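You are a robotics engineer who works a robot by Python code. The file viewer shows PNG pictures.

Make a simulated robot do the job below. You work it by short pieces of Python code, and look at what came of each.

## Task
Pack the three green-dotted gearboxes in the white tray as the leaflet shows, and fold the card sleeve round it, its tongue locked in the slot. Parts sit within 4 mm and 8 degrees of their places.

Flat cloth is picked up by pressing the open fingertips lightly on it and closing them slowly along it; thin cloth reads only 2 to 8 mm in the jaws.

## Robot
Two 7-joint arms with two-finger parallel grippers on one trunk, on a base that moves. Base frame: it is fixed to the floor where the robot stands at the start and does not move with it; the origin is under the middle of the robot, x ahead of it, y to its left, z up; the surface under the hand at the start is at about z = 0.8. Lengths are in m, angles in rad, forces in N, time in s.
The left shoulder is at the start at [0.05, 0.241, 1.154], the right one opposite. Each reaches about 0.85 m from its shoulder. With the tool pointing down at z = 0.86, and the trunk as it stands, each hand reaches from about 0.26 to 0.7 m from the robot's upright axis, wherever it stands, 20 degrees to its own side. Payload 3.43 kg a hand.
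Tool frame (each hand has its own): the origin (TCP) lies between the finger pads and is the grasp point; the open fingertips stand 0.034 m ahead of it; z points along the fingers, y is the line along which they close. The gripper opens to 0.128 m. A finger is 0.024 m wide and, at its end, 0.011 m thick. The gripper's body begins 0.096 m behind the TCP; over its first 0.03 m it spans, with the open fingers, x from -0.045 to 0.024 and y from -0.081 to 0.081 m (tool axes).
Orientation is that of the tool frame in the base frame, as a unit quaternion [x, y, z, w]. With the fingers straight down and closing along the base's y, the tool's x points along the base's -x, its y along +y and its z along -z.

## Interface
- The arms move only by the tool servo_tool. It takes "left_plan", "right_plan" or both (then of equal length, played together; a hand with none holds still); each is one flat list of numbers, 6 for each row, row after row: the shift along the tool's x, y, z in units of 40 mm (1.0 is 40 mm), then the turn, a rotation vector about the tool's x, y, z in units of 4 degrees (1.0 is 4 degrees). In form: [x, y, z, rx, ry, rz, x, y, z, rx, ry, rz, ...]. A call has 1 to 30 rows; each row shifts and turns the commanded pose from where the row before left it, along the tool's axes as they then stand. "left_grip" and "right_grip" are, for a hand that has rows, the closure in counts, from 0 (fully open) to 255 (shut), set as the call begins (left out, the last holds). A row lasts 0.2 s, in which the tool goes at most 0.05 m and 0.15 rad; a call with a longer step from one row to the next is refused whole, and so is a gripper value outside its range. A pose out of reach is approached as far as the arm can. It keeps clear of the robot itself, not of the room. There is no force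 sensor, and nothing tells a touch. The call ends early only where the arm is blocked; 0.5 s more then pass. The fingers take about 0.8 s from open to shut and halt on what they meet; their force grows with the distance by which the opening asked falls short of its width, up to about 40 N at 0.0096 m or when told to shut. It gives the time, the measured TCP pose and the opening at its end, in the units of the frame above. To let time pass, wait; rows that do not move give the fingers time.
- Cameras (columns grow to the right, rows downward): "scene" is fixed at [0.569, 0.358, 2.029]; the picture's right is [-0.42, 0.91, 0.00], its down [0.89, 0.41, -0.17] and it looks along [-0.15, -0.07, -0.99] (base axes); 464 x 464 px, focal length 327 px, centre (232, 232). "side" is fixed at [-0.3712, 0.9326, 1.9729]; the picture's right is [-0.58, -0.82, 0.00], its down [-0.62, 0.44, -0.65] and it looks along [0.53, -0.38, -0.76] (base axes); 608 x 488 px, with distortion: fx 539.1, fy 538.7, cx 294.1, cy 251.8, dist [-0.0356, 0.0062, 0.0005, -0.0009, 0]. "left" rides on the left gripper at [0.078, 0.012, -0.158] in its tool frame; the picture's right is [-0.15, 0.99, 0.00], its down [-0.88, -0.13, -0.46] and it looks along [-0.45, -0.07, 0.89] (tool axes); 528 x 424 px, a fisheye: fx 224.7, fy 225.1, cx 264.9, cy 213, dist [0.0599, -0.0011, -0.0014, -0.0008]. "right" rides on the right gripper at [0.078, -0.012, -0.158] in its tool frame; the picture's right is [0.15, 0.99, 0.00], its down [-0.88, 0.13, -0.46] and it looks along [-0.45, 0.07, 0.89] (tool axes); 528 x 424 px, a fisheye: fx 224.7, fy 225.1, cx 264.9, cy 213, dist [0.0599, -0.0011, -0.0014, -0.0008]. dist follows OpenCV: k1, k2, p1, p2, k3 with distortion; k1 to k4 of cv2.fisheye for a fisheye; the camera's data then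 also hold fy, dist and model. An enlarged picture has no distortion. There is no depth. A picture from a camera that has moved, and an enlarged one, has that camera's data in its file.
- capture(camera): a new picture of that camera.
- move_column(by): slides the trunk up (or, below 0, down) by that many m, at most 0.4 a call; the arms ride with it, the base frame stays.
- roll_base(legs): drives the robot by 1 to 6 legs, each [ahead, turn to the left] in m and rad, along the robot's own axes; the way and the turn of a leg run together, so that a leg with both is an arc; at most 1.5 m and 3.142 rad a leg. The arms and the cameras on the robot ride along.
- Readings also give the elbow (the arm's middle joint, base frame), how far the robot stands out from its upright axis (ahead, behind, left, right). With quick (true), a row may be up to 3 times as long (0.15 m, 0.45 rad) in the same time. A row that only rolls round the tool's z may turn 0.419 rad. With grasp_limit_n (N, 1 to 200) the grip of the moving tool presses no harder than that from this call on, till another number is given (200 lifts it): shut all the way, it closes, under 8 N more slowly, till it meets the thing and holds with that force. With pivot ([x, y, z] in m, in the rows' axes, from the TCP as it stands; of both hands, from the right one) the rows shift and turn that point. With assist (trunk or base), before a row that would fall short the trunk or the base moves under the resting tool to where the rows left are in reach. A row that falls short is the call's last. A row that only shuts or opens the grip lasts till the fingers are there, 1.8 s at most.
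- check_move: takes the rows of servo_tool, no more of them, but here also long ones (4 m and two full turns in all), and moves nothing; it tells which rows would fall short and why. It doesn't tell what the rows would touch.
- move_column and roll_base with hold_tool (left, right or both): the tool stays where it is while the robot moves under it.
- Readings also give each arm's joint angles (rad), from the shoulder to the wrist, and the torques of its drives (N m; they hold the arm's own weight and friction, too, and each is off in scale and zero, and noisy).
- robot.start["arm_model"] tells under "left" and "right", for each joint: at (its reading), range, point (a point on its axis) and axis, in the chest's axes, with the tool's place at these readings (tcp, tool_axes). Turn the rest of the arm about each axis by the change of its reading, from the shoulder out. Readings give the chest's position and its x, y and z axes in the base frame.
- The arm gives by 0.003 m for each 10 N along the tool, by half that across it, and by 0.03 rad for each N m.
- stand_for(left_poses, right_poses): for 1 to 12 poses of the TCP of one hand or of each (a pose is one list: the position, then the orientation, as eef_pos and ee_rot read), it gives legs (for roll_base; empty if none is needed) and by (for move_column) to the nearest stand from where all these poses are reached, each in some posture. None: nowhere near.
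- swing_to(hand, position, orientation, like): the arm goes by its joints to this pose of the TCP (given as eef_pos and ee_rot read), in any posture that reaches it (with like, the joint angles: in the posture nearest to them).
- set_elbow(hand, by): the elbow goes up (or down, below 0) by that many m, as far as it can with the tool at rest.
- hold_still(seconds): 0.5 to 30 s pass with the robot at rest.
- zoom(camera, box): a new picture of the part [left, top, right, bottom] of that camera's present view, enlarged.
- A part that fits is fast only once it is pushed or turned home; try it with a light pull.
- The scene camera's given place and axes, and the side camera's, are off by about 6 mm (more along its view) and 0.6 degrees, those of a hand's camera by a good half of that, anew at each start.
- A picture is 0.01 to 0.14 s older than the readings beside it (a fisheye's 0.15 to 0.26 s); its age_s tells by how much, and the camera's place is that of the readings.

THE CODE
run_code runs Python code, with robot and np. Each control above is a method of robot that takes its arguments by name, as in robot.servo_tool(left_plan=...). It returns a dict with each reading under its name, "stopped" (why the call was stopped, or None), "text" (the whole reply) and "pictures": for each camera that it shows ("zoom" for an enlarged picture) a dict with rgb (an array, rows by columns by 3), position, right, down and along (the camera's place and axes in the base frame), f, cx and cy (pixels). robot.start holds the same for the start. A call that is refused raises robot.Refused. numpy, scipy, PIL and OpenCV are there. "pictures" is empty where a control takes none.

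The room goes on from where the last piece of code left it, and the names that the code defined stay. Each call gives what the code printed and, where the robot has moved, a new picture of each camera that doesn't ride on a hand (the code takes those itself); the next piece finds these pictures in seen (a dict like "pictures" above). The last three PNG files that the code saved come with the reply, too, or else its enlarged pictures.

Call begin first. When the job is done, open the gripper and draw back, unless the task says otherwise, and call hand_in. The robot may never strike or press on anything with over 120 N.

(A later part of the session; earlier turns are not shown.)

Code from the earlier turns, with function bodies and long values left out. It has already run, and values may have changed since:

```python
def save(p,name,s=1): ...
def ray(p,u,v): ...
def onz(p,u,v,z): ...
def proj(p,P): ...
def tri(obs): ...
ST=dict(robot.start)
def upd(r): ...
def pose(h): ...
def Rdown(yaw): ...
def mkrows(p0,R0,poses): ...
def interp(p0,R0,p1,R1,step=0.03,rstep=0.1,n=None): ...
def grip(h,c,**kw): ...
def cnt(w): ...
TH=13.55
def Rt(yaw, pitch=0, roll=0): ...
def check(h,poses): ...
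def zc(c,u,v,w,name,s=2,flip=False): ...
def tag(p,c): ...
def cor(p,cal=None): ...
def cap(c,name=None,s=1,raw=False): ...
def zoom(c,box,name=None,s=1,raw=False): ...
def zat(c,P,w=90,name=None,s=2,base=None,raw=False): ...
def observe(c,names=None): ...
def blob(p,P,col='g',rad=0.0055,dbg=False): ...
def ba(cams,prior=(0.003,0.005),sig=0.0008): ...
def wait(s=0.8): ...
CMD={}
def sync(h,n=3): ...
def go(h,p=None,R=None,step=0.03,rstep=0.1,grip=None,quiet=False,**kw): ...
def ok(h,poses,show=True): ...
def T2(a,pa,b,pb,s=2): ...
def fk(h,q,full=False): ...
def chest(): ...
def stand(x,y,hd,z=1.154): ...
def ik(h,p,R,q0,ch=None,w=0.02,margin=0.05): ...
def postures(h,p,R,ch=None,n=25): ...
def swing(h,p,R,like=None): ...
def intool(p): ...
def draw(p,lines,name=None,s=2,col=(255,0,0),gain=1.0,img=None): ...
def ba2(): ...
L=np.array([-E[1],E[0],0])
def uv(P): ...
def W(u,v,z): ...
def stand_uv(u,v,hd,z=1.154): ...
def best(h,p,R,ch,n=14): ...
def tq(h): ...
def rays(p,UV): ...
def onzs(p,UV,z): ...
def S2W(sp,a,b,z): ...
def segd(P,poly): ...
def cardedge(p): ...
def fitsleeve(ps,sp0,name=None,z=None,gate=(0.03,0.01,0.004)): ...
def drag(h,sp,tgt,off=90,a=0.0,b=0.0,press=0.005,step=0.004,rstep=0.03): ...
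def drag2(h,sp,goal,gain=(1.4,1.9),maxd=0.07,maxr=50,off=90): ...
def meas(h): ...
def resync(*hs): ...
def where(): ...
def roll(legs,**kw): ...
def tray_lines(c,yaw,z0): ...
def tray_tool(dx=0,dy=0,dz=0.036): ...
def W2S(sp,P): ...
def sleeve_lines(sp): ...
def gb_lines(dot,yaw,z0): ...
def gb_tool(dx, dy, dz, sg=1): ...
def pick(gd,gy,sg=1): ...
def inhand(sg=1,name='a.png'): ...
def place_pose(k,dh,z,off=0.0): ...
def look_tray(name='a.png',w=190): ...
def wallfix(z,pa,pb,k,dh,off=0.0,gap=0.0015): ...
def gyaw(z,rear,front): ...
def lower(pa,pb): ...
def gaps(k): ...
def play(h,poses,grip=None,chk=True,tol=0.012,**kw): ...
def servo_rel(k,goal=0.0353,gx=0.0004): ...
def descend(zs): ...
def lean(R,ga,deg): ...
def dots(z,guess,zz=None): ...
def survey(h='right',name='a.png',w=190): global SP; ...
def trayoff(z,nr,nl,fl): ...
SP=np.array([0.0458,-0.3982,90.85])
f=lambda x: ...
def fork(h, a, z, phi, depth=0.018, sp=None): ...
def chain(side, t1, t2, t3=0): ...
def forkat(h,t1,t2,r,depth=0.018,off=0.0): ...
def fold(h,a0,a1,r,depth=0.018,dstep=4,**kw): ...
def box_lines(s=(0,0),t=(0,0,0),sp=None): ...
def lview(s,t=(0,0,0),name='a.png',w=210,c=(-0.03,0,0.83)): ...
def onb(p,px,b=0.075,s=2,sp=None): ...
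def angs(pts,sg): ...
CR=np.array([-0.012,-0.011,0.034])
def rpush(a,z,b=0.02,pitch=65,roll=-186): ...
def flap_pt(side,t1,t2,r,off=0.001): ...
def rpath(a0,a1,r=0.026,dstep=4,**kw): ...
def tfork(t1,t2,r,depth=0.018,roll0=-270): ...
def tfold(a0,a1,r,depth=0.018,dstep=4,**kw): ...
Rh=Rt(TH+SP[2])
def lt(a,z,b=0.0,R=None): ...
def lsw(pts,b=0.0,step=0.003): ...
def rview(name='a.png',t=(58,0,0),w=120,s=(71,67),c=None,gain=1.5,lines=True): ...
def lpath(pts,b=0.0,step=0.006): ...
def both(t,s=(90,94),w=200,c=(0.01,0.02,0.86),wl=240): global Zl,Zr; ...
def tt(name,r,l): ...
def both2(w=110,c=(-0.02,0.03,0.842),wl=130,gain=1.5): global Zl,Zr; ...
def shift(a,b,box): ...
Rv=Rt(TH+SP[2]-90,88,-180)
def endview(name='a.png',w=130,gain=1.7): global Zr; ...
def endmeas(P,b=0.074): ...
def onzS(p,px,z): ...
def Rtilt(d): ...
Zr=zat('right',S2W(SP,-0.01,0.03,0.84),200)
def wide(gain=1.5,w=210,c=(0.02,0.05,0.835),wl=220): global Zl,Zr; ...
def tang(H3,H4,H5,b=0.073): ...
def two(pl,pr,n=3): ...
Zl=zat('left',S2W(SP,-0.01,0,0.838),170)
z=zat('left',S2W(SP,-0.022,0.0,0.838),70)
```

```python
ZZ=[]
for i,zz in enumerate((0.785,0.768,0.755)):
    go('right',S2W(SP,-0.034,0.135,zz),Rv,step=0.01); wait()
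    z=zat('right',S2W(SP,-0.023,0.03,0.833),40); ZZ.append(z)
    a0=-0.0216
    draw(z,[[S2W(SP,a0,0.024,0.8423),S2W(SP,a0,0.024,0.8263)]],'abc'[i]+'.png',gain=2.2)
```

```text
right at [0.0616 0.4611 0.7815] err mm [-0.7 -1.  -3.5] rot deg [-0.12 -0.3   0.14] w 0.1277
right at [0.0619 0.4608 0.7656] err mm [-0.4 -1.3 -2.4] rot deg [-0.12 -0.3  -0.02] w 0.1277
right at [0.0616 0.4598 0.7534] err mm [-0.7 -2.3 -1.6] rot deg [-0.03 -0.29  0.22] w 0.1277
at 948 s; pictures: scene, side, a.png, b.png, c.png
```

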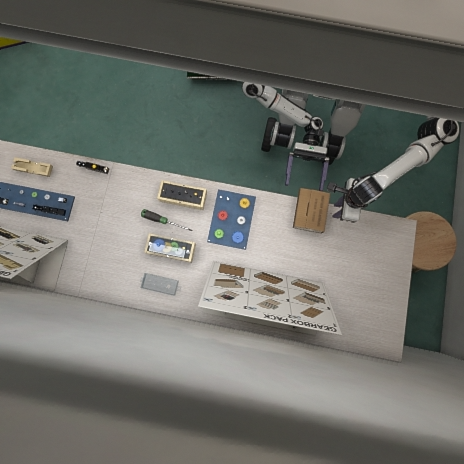

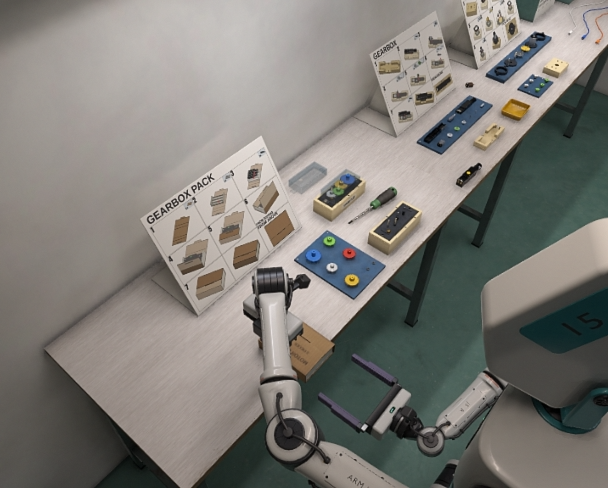

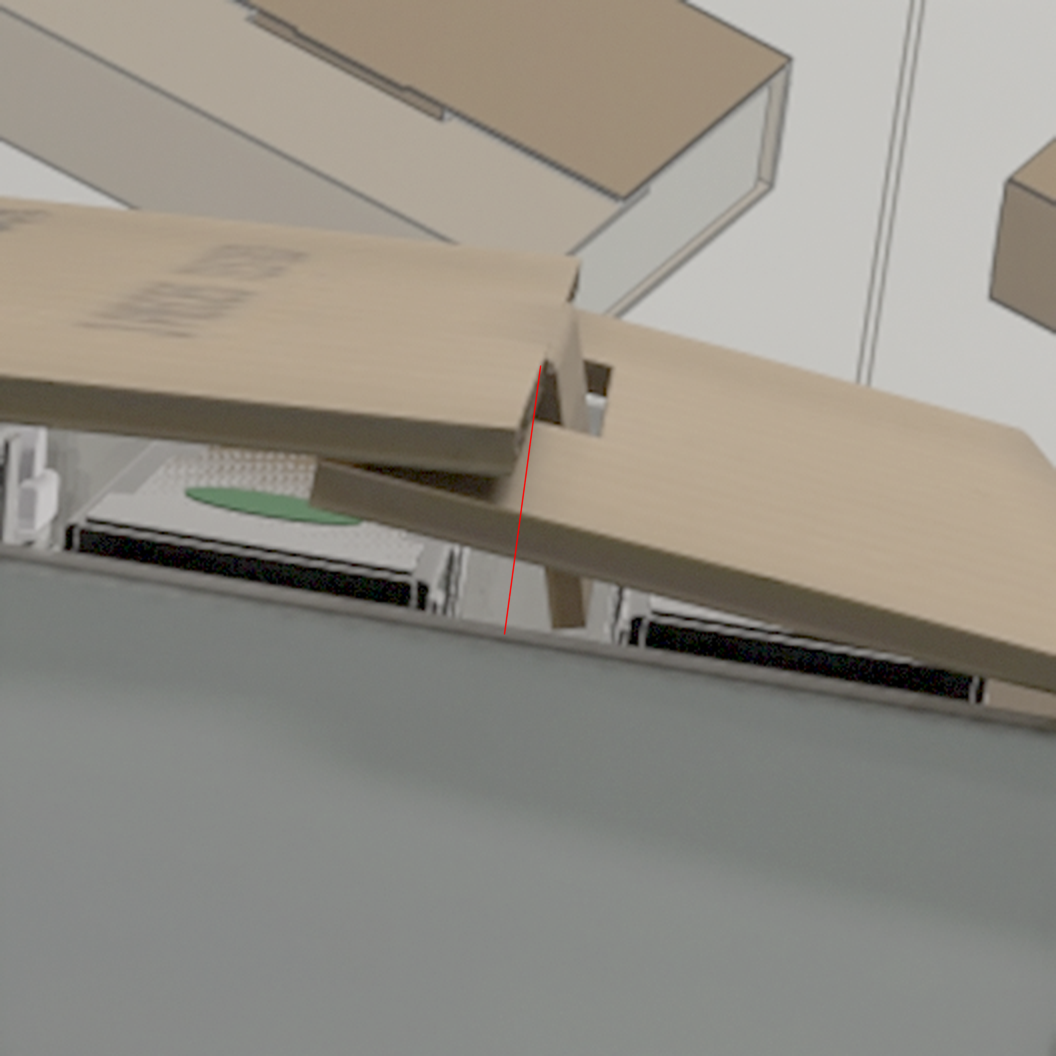

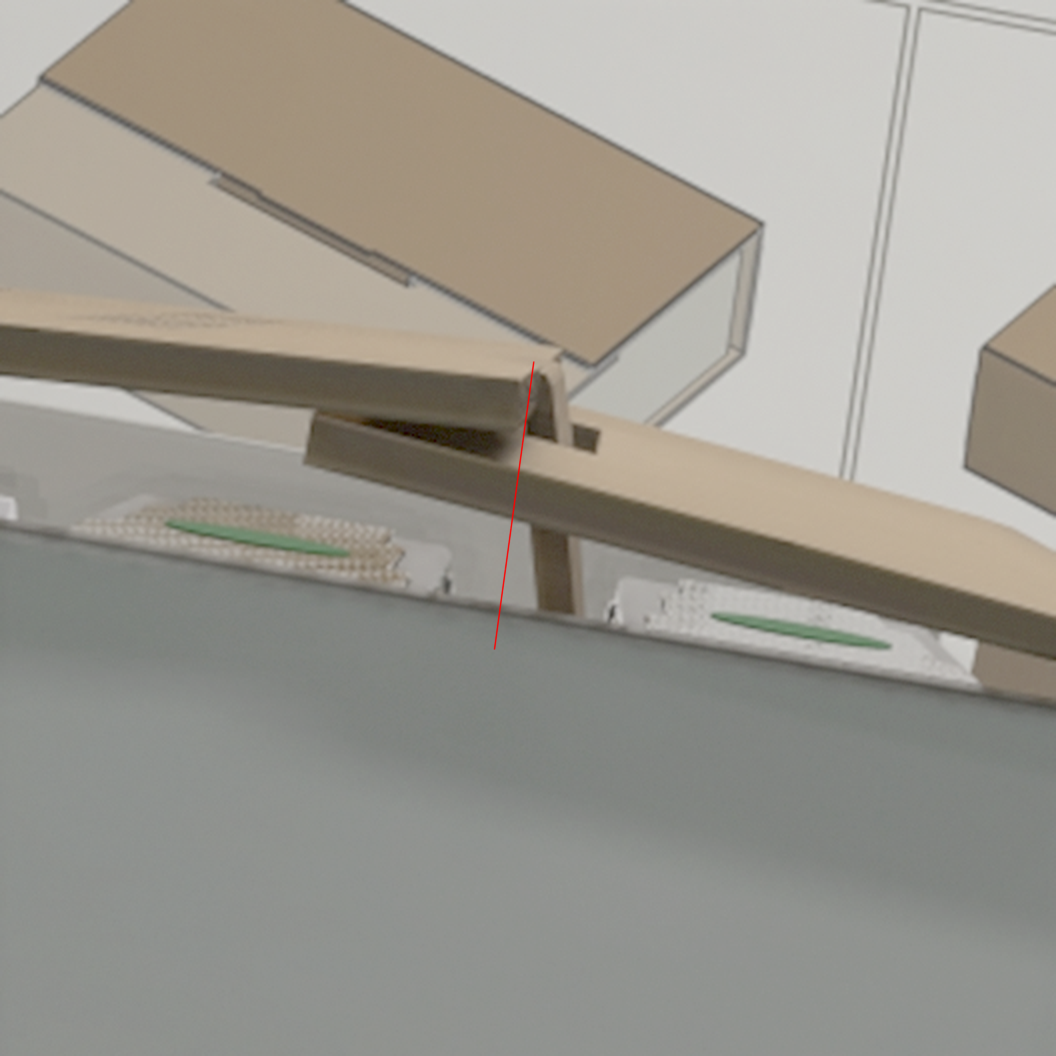

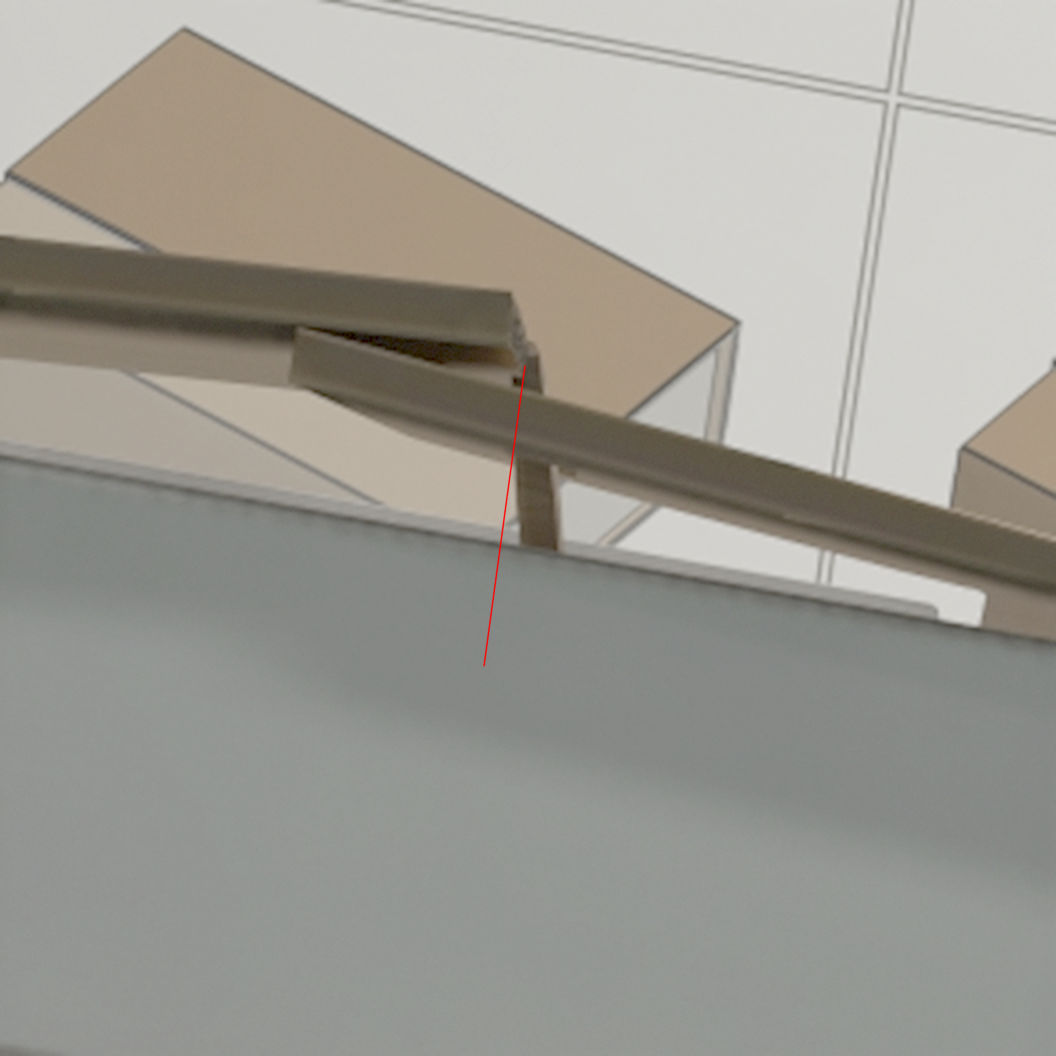

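```python
print('tongue',end=' '); angs([onb(ZZ[0],(545,375),0.024),onb(ZZ[0],(569,628),0.018)],1)
go('right',S2W(SP,-0.05,0.15,0.93),Rv,step=0.025)
tgt=(W(-0.12,-0.68,1.0),Rt(TH,60,-180))
print(ok('right',[tgt]))
go('right',*tgt)
go('left',S2W(SP,0.06,0.06,1.0),Rh)
wait(); where()
```

```text
tongue pts [[-21.9, 841.8], [-25.7, 826.5]] len [15.8] angles [-103.7]
right at [0.0513 0.4421 0.9273] err mm [-0.5 -0.8 -2.7] rot deg [-0.26  0.17 -0.1 ] w 0.1277
right hand would fall short: row 1 (row 1: joint 4 at its end (1 is at the shoulder); short by 0.132 m and 0.262 rad; the last pose is in reach with the trunk moved by -0.2 m; with assist the robot looks for a place from which the rows are in reach)
False
right hand would fall short: row 5, 6, 7, 8, 9 (row 5: joint 4 at its end (1 is at the shoulder); short by 0.028 m and 0.052 rad; the last pose is in reach with the trunk moved by -0.2 m; with assist the robot looks for a place from which the rows are in reach)
Traceback (most recent call last):
  File "code144", line 6, in <module>
    go('right',*tgt)
    ~~^^^^^^^^^^^^^^
  File "code15", line 23, in go
    r=play(h,interp(p0,R0,p,R,step,rstep),grip,**kw)
  File "code53", line 10, in play
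    if 'every row' not in t: print(t); raise RuntimeError('would fall short')
                                       ^^^^^^^^^^^^^^^^^^^^^^^^^^^^^^^^^^^^^^
RuntimeError: would fall short
at 950 s; pictures: scene, side
```

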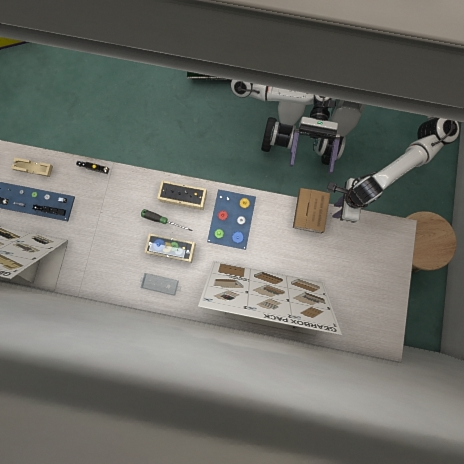

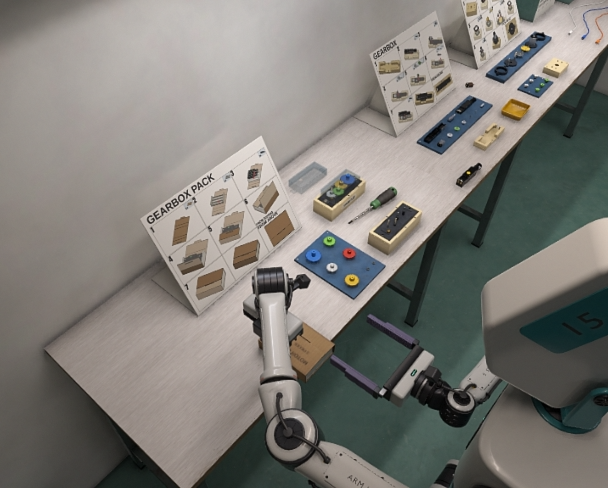

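```python
p0,R0=CMD['right']
for u,v,z,pi in [(-0.09,-0.62,0.96,50),(-0.05,-0.62,0.96,60),(-0.1,-0.62,0.96,30),(-0.02,-0.62,0.97,70),(-0.14,-0.62,0.96,15)]:
    print(u,v,z,pi,ok('right',interp(p0,R0,W(u,v,z),Rt(TH,pi,-180)),show=False))
print(np.round(ST['right_joint angles'],2),[k for k in ST if 'elbow' in k],uv(np.array(ST['right_elbow'])) if 'right_elbow' in ST else '')
```

```text
-0.09 -0.62 0.96 50 True
-0.05 -0.62 0.96 60 True
-0.1 -0.62 0.96 30 True
-0.02 -0.62 0.97 70 True
-0.14 -0.62 0.96 15 True
[ 0.46  0.41 -1.42  2.14 -0.99 -1.5  -1.78] ['left_elbow', 'right_elbow'] [-0.3683 -0.7492  0.8928]
at 950 s; pictures: scene, side
```

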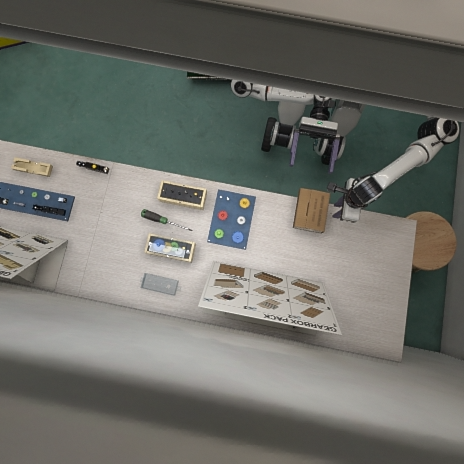

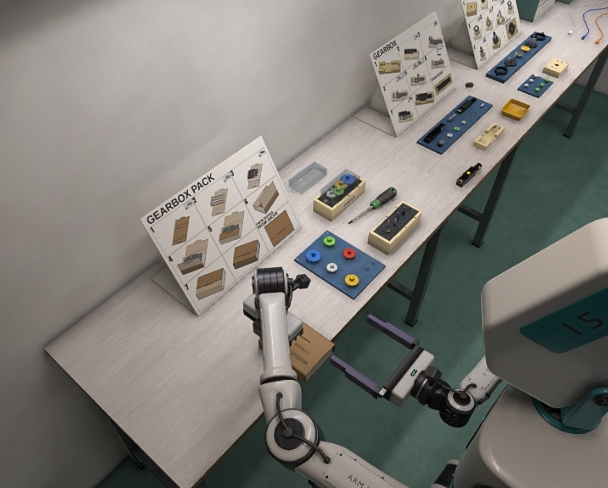

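```python
go('right',W(-0.10,-0.63,0.97),Rt(TH,30,-180))
go('left',S2W(SP,0.06,0.0,0.99),Rh)
go('left',S2W(SP,0.05,0.10,0.99),Rt(TH+SP[2]+90),rstep=0.14)
go('left',S2W(SP,0.05,0.15,0.99),Rt(TH+SP[2]+179.9),rstep=0.14)
grip('left',cnt(0.112))
print(np.round(ST['left_joint angles'],2), uv(np.array(ST['right_elbow'])), uv(np.array(ST['left_elbow'])))
roll([[0.16,0]])
print(uv(pose('left')[0]),uv(pose('right')[0]))
```

```text
right at [0.096  0.2696 0.9664] err mm [-1.2  0.5 -3.6] rot deg [0.14 0.15 0.04] w 0.1277
left at [0.1717 0.584  0.9874] err mm [ 2.  -2.7 -2.6] rot deg [-0.   -0.   -0.02] w 0.0299
left at [0.0766 0.5509 0.9906] err mm [ 1.3 -1.3  0.6] rot deg [-0.11 -0.01 -0.04] w 0.0299
left at [0.0285 0.539  0.9895] err mm [ 1.6 -0.7 -0.5] rot deg [-0.09  0.07 -0.08] w 0.0299
left width 0.1117
[ 1.65  0.38 -1.44  1.67 -1.48  1.72  2.92] [-0.3295 -0.8626  1.0157] [-0.1928 -0.0697  1.1812]
robot uv [-0.3847 -0.4025  1.1534] heading -1.36 stands out [0.513, 0.28, 0.396, 0.53]
[ 0.0561 -0.3576  0.9902] [ 0.0587 -0.6335  0.9671]
at 964 s; pictures: scene, side
```

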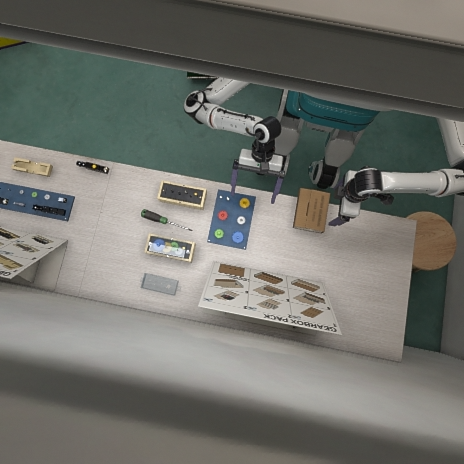

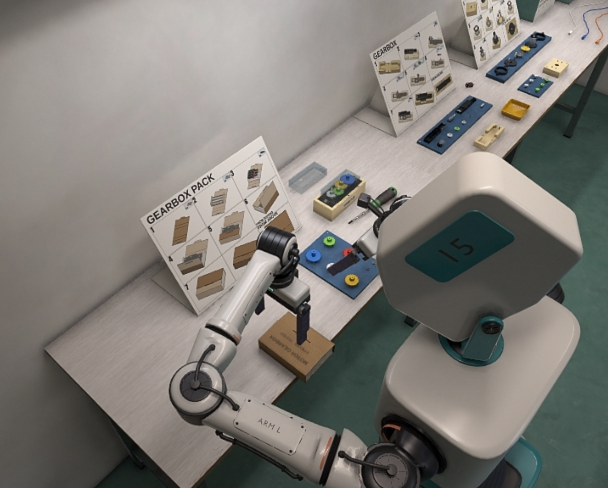

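```python
Zl=zat('left',S2W(SP,-0.005,0,0.835),170); 
def lid_lines(sp,da=0.0,db=0.0):
    F=lambda a,b,z:S2W(sp,a+da,b+db,z)
    return [[F(-0.0558,-.075,.8358),F(-0.0558,.075,.8358),F(-0.0155,.075,.8425),F(.0563,.075,.8388),F(.0563,-.075,.8388),F(-0.0155,-.075,.8425),F(-0.0558,-.075,.8358)],[F(-0.0155,.075,.8425),F(-0.0155,-.075,.8425)]]
c=uv(S2W(SP,-0.0052,-0.0022,0)); SPK=np.array([c[0],c[1],SP[2]-0.2]); print(SPK)
draw(Zl,lid_lines(SPK),'a.png',gain=1.3)
def hp(sp,z,a=-0.003,dy=179.9): return S2W(sp,a,0,z),Rt(TH+sp[2]+dy)
FIN=np.array([0.179,-0.179,0.0])
def slide_path(s0,s1,z,n,**kw): return [hp(s0+(s1-s0)*k/n,z,**kw) for k in range(1,n+1)]
MID=np.array([0.115,SPK[1]+0.03,SPK[2]])
for dy in (179.9,172,165):
    seq=[hp(SPK,0.93,dy=dy),hp(SPK,0.864,dy=dy)]+slide_path(SPK,MID,0.864,2,dy=dy)+slide_path(MID,FIN,0.864,8,dy=dy)+[hp(FIN,0.95,dy=dy)]
    print(dy,ok('left',seq))
```

```text
[ 0.0481 -0.4034 90.65  ]
179.9 True
172 True
165 True
at 964 s; pictures: scene, side, a.png
```

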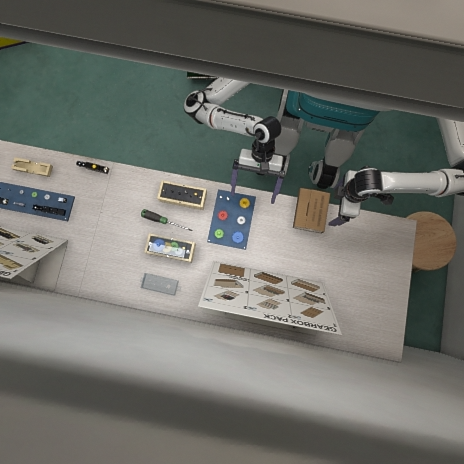

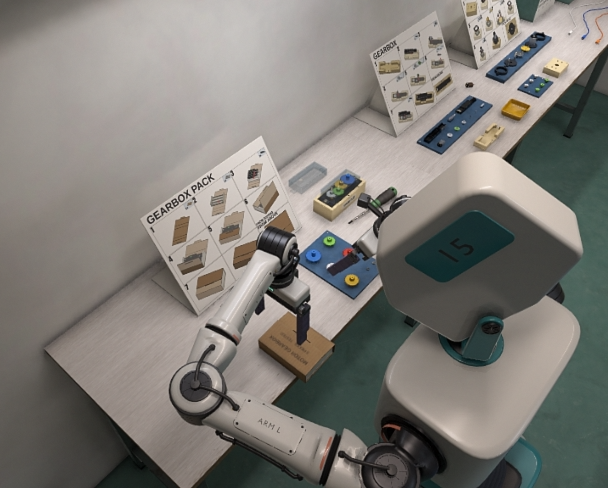

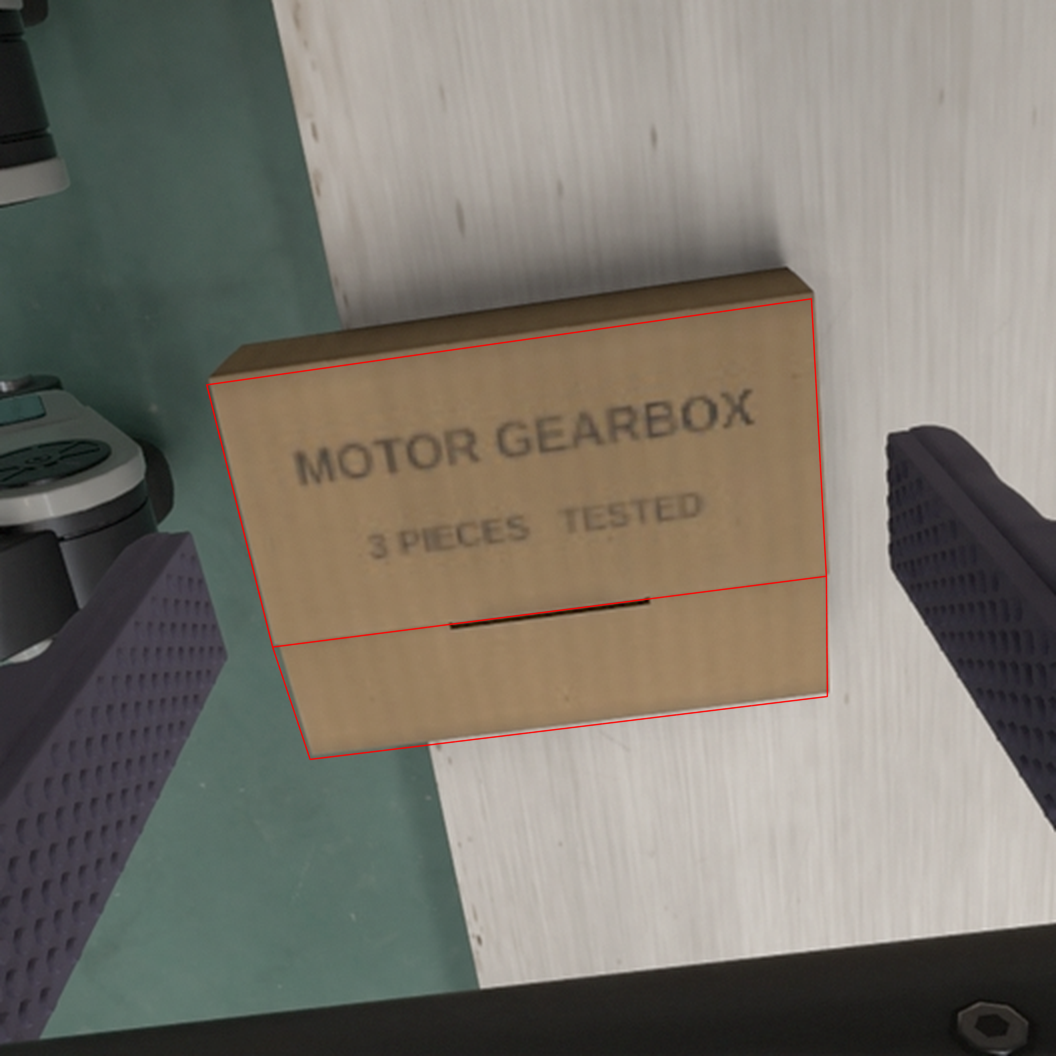

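```python
SPK[1]+=0.0008
grip('left',cnt(0.04))
go('left',*hp(SPK,0.91,a=-0.006,dy=178),step=0.02)
go('left',*hp(SPK,0.865,a=-0.006,dy=178),step=0.004); wait(0.5); print(tq('left'))
MID=np.array([0.125,SPK[1]+0.01,SPK[2]])
play('left',slide_path(SPK,MID,0.865,16,a=-0.006,dy=178)); wait()
print(uv(pose('left')[0]),tq('left'))
Zl=zat('left',S2W(MID,0,0,0.835),240); draw(Zl,lid_lines(MID),'a.png',gain=1.3)
```

```text
left width 0.0407
left at [0.1876 0.5174 0.9095] err mm [-1.8 -1.7 -0.5] rot deg [-0.   -0.   -0.02] w 0.0407
left at [0.1892 0.5165 0.8728] err mm [-0.2 -2.6  7.8] rot deg [-0.3  -0.2  -0.11] w 0.0407
[ 6.22  0.35  1.47  0.12  0.04  0.54 -0.03]
[ 0.1218 -0.4007  0.8724] [ 8.99  2.34  4.15 -0.85 -1.16 -0.6  -0.06]
at 974 s; pictures: scene, side, a.png
```

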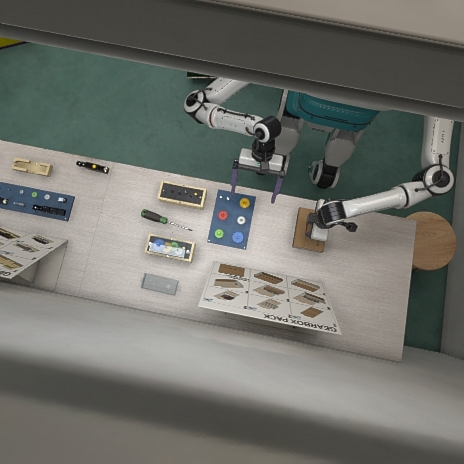

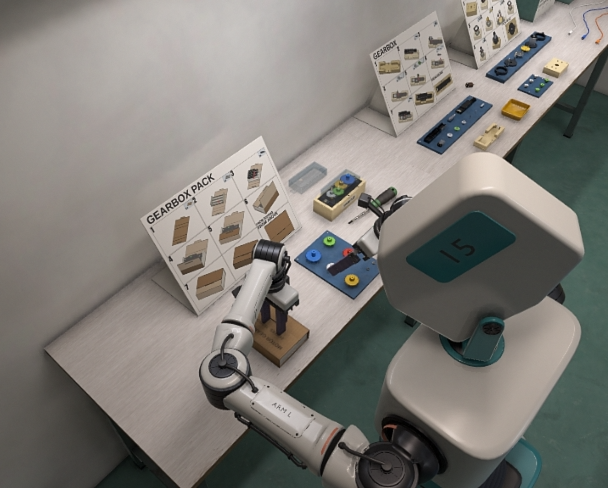

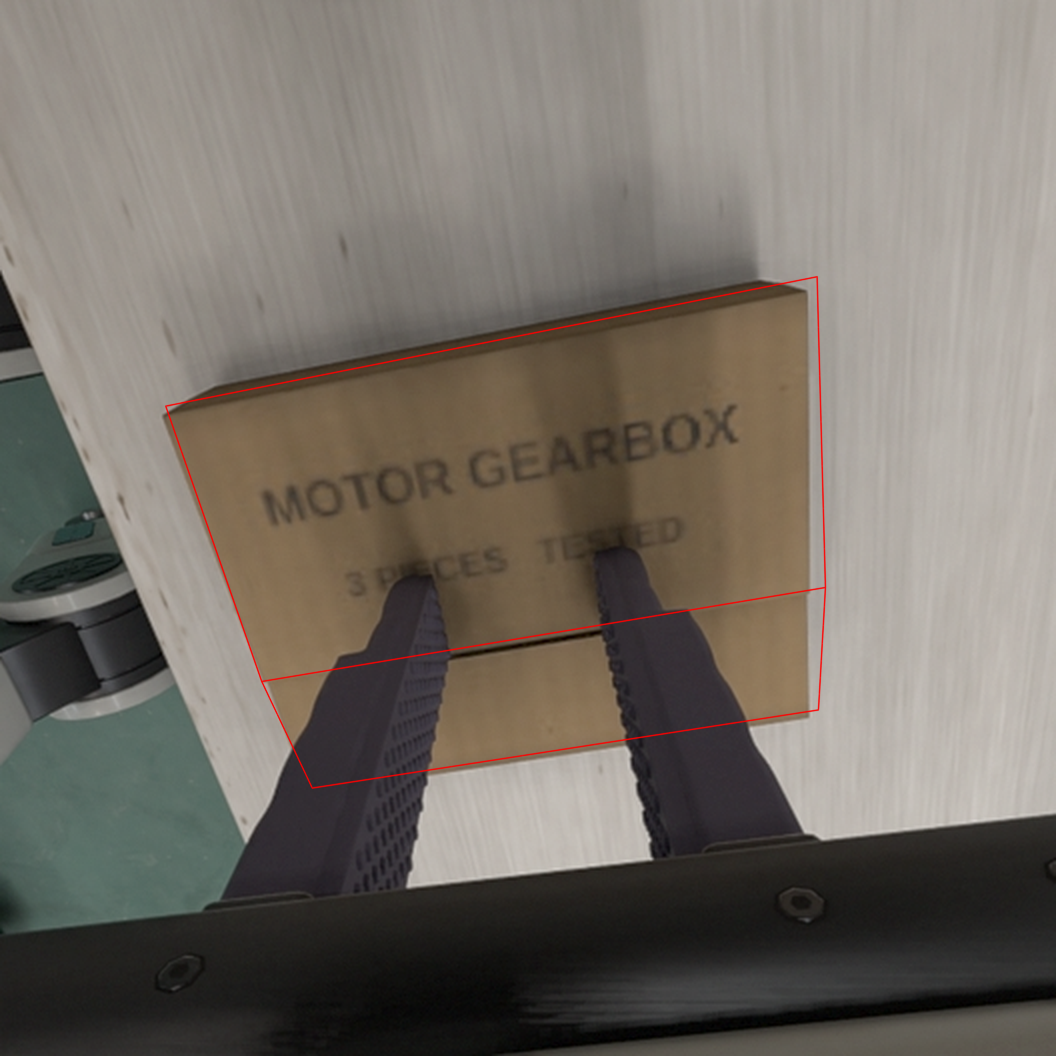

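```python
M1=MID+[-0.002,-0.0015,0]
go('left',*hp(M1,0.89,a=-0.006,dy=178),step=0.005)
grip('left',cnt(0.112))
go('left',*hp(M1,0.89,a=-0.005,dy=179.9))
go('left',*hp(M1,0.865,a=-0.005,dy=179.9),step=0.004); wait(0.5)
M2=(M1+FIN)/2
play('left',slide_path(M1,M2,0.865,26,a=-0.005,dy=179.9)); wait()
print(uv(pose('left')[0]),tq('left'))
Zl=zat('left',S2W(M2,0,0,0.835),260); draw(Zl,lid_lines(M2),'a.png',gain=1.3)
```

```text
left at [0.2589 0.5436 0.8906] err mm [-1.3 -1.3  0.6] rot deg [-0.07 -0.09 -0.11] w 0.0408
left width 0.112
left at [0.2601 0.5442 0.891 ] err mm [ 0.2 -1.6  1. ] rot deg [-0.07 -0.09 -0.2 ] w 0.112
left at [0.2584 0.5426 0.8724] err mm [-1.5 -3.2  7.4] rot deg [-0.07 -0.09 -0.2 ] w 0.112
[ 0.147  -0.2945  0.872 ] [ 7.79  3.33  2.81 -0.35 -0.82  0.67 -0.2 ]
at 986 s; pictures: scene, side, a.png
```

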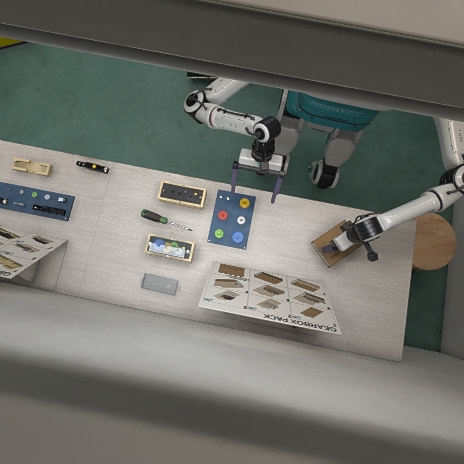

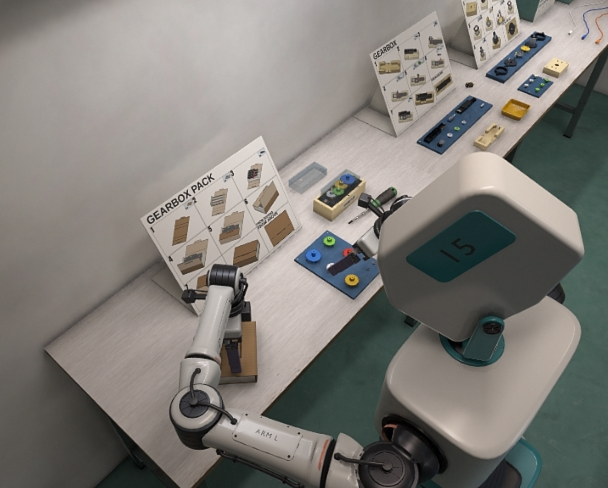

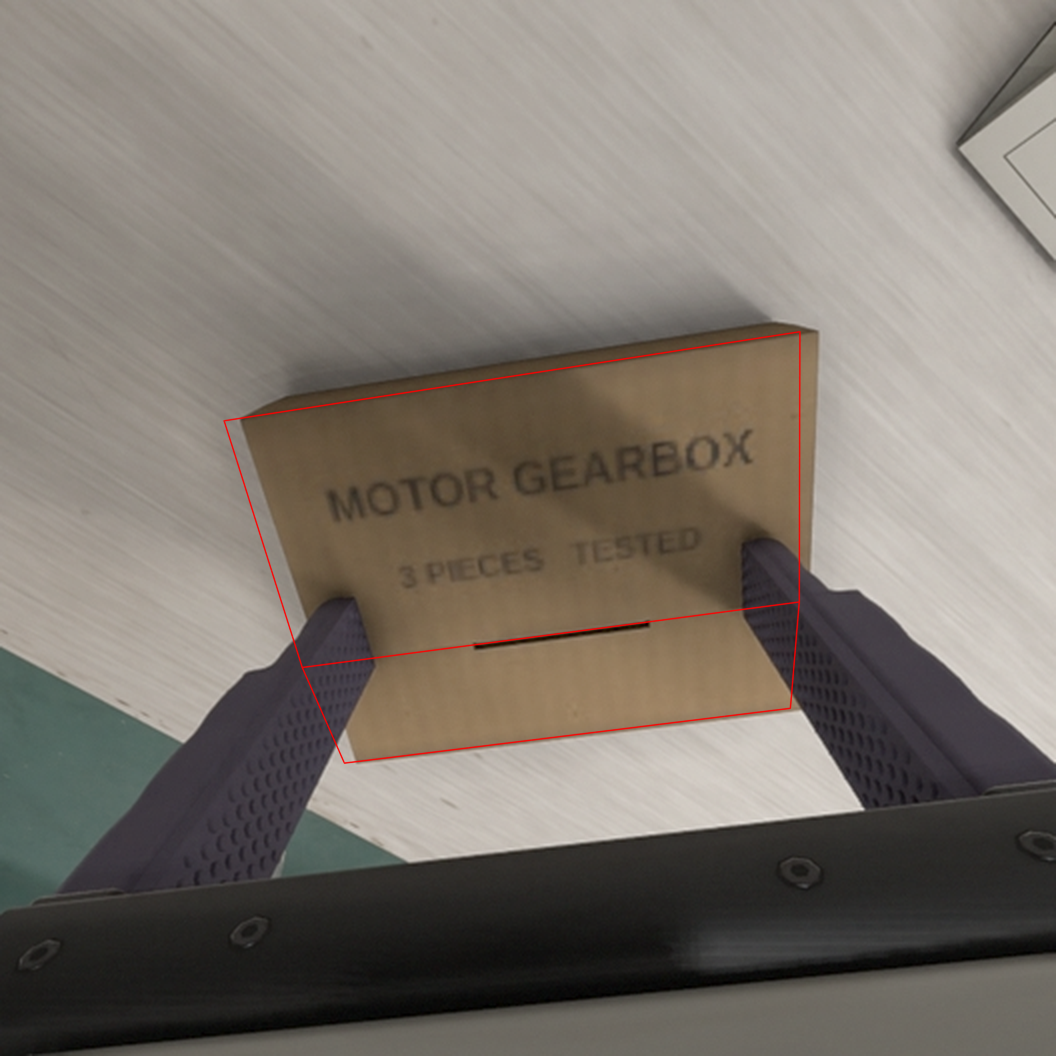

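```python
F2=FIN+[0.001,0.004,0]
play('left',slide_path(M2,F2,0.865,26,a=-0.005,dy=179.9)); wait()
print(uv(pose('left')[0]),tq('left'))
wait(3)
go('left',*hp(FIN,0.885,a=-0.005),step=0.003)
go('left',*hp(FIN,0.96,a=-0.005),step=0.02); wait()
Zl=zat('left',S2W(FIN,0,0,0.835),200); draw(Zl,lid_lines(FIN),'a.png',gain=1.3)
```

```text
[ 0.1758 -0.18    0.8712] [ 7.92  3.82  3.68 -0.41 -0.66  0.52 -0.1 ]
left at [0.2586 0.772  0.8842] err mm [ 0.7  0.3 -0.8] rot deg [-0.11 -0.01  0.22] w 0.1119
left at [0.2572 0.7721 0.9608] err mm [-0.7  0.4  0.8] rot deg [-0.11 -0.01  0.22] w 0.1119
at 999 s; pictures: scene, side, a.png
```

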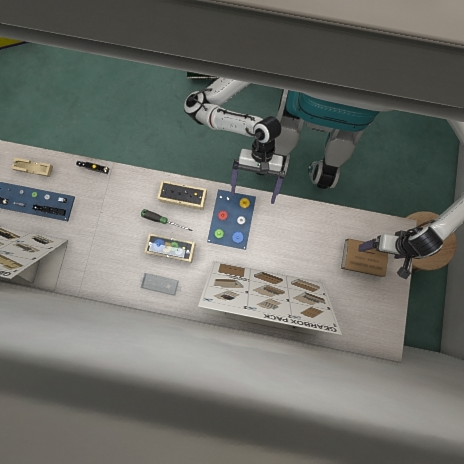

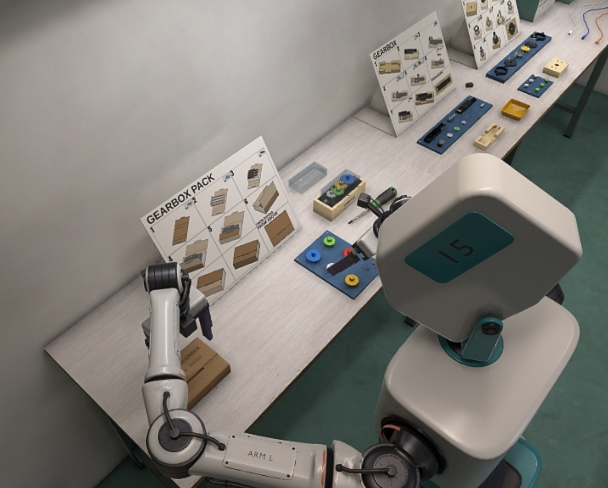

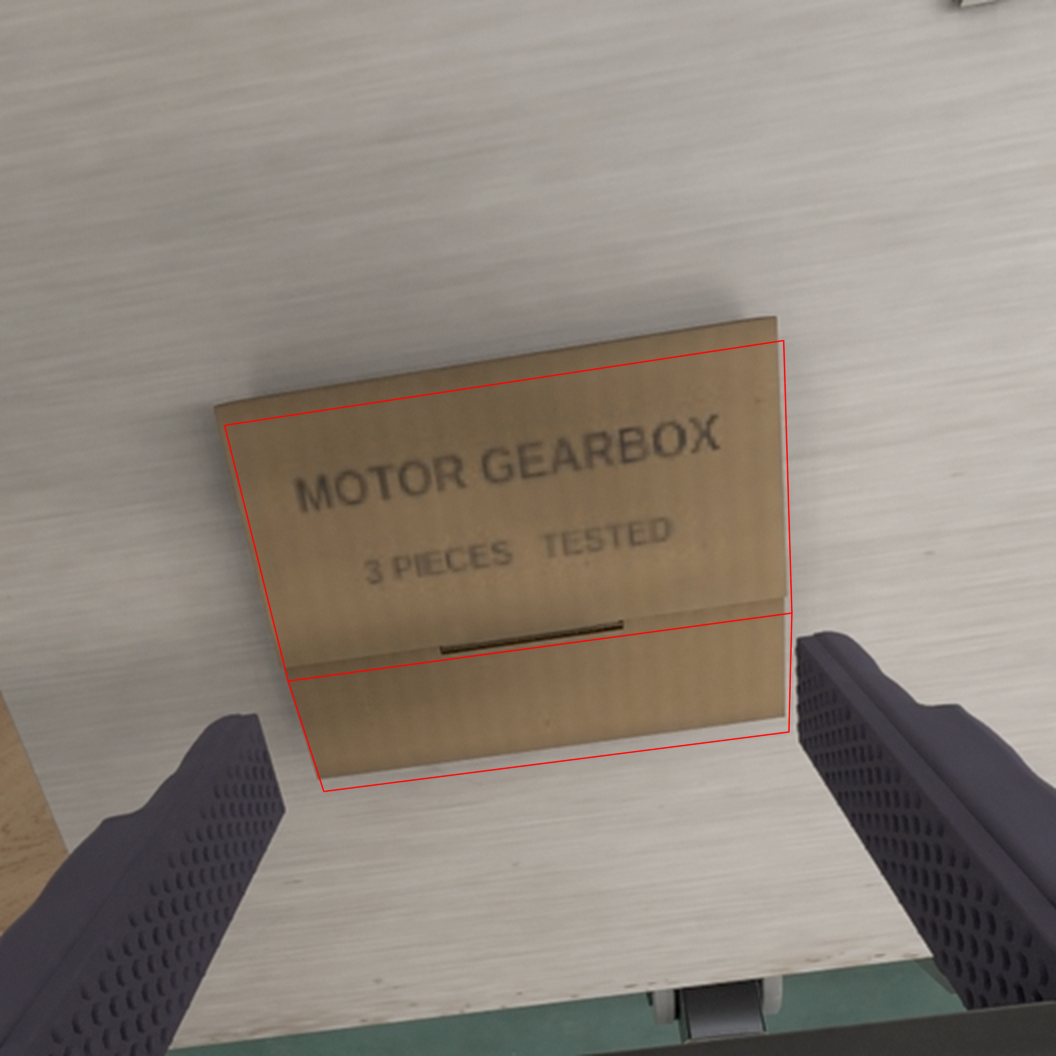

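```python
FP=FIN+[0.0045,0.002,0.3]
grip('left',0)
pl0,Rl0=CMD['left']
cands=[(W(0.17,-0.04,0.87),Rt(TH+270,30,0)),(W(0.17,-0.04,0.87),Rt(TH+270,0,0))]
for pi in (-40,-25,0):
    p,R=W(0.175,-0.045,0.875),Rt(TH+270,pi,0)
    print(pi,R.apply([0,0,1])@L,R.apply([1,0,0])@L,ok('left',interp(pl0,Rl0,W(0.175,-0.045,0.95),Rt(TH+269,0,0),rstep=0.14)+interp(W(0.175,-0.045,0.95),Rt(TH+269,0,0),p,R),show=False))
pr0,Rr0=CMD['right']
for yaw,pi in ((90,60),(80,60),(70,60),(80,45)):
    print(yaw,pi,ok('right',interp(pr0,Rr0,W(0.16,-0.34,0.875),Rt(TH+yaw,pi,-180)),show=False))
```

```text
left width 0.128
-40 0.6427876096865394 0.7660444431189782 True
-25 0.42261826174069944 0.9063077870366498 True
0 0.0 1.0 True
90 60 True
80 60 True
70 60 True
80 45 False
at 1000 s; pictures: scene, side
```

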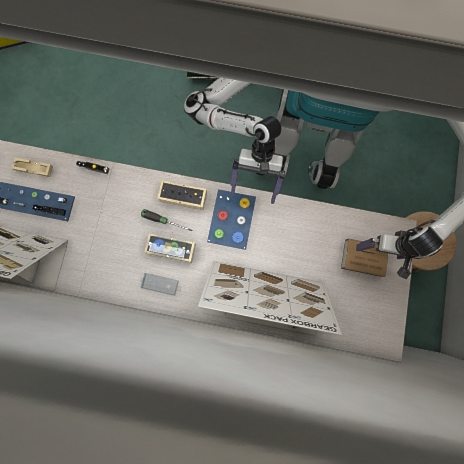

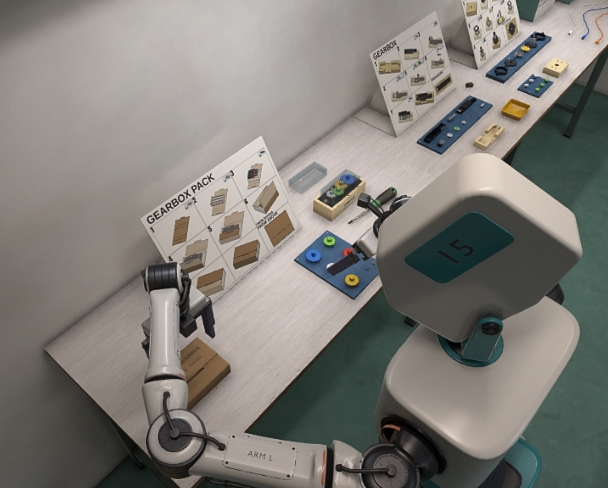

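```python
go('left',W(0.10,-0.06,1.0),CMD['left'][1])
go('right',W(0.15,-0.36,0.93),Rt(TH+85,62,-180))
go('right',W(0.16,-0.35,0.865),Rt(TH+85,62,-180),step=0.015); wait()
Zr=zat('right',S2W(FP,0,-0.075,0.82),130); draw(Zr,[],'a.png',gain=1.7)
Zl=zat('left',S2W(FP,0,0.05,0.82),170); draw(Zl,[],'b.png',gain=1.5)
```

```text
left at [0.1597 0.8701 0.9992] err mm [ 1.6  0.  -0.8] rot deg [-0.21 -0.14  0.22] w 0.128
right at [0.2774 0.5908 0.9302] err mm [0.4 0.6 0.2] rot deg [ 0.09 -0.15  0.06] w 0.1277
right at [0.283  0.6019 0.8655] err mm [-1.3 -0.3  0.5] rot deg [ 0.09 -0.15  0.06] w 0.1277
at 1010 s; pictures: scene, side, a.png, b.png
```

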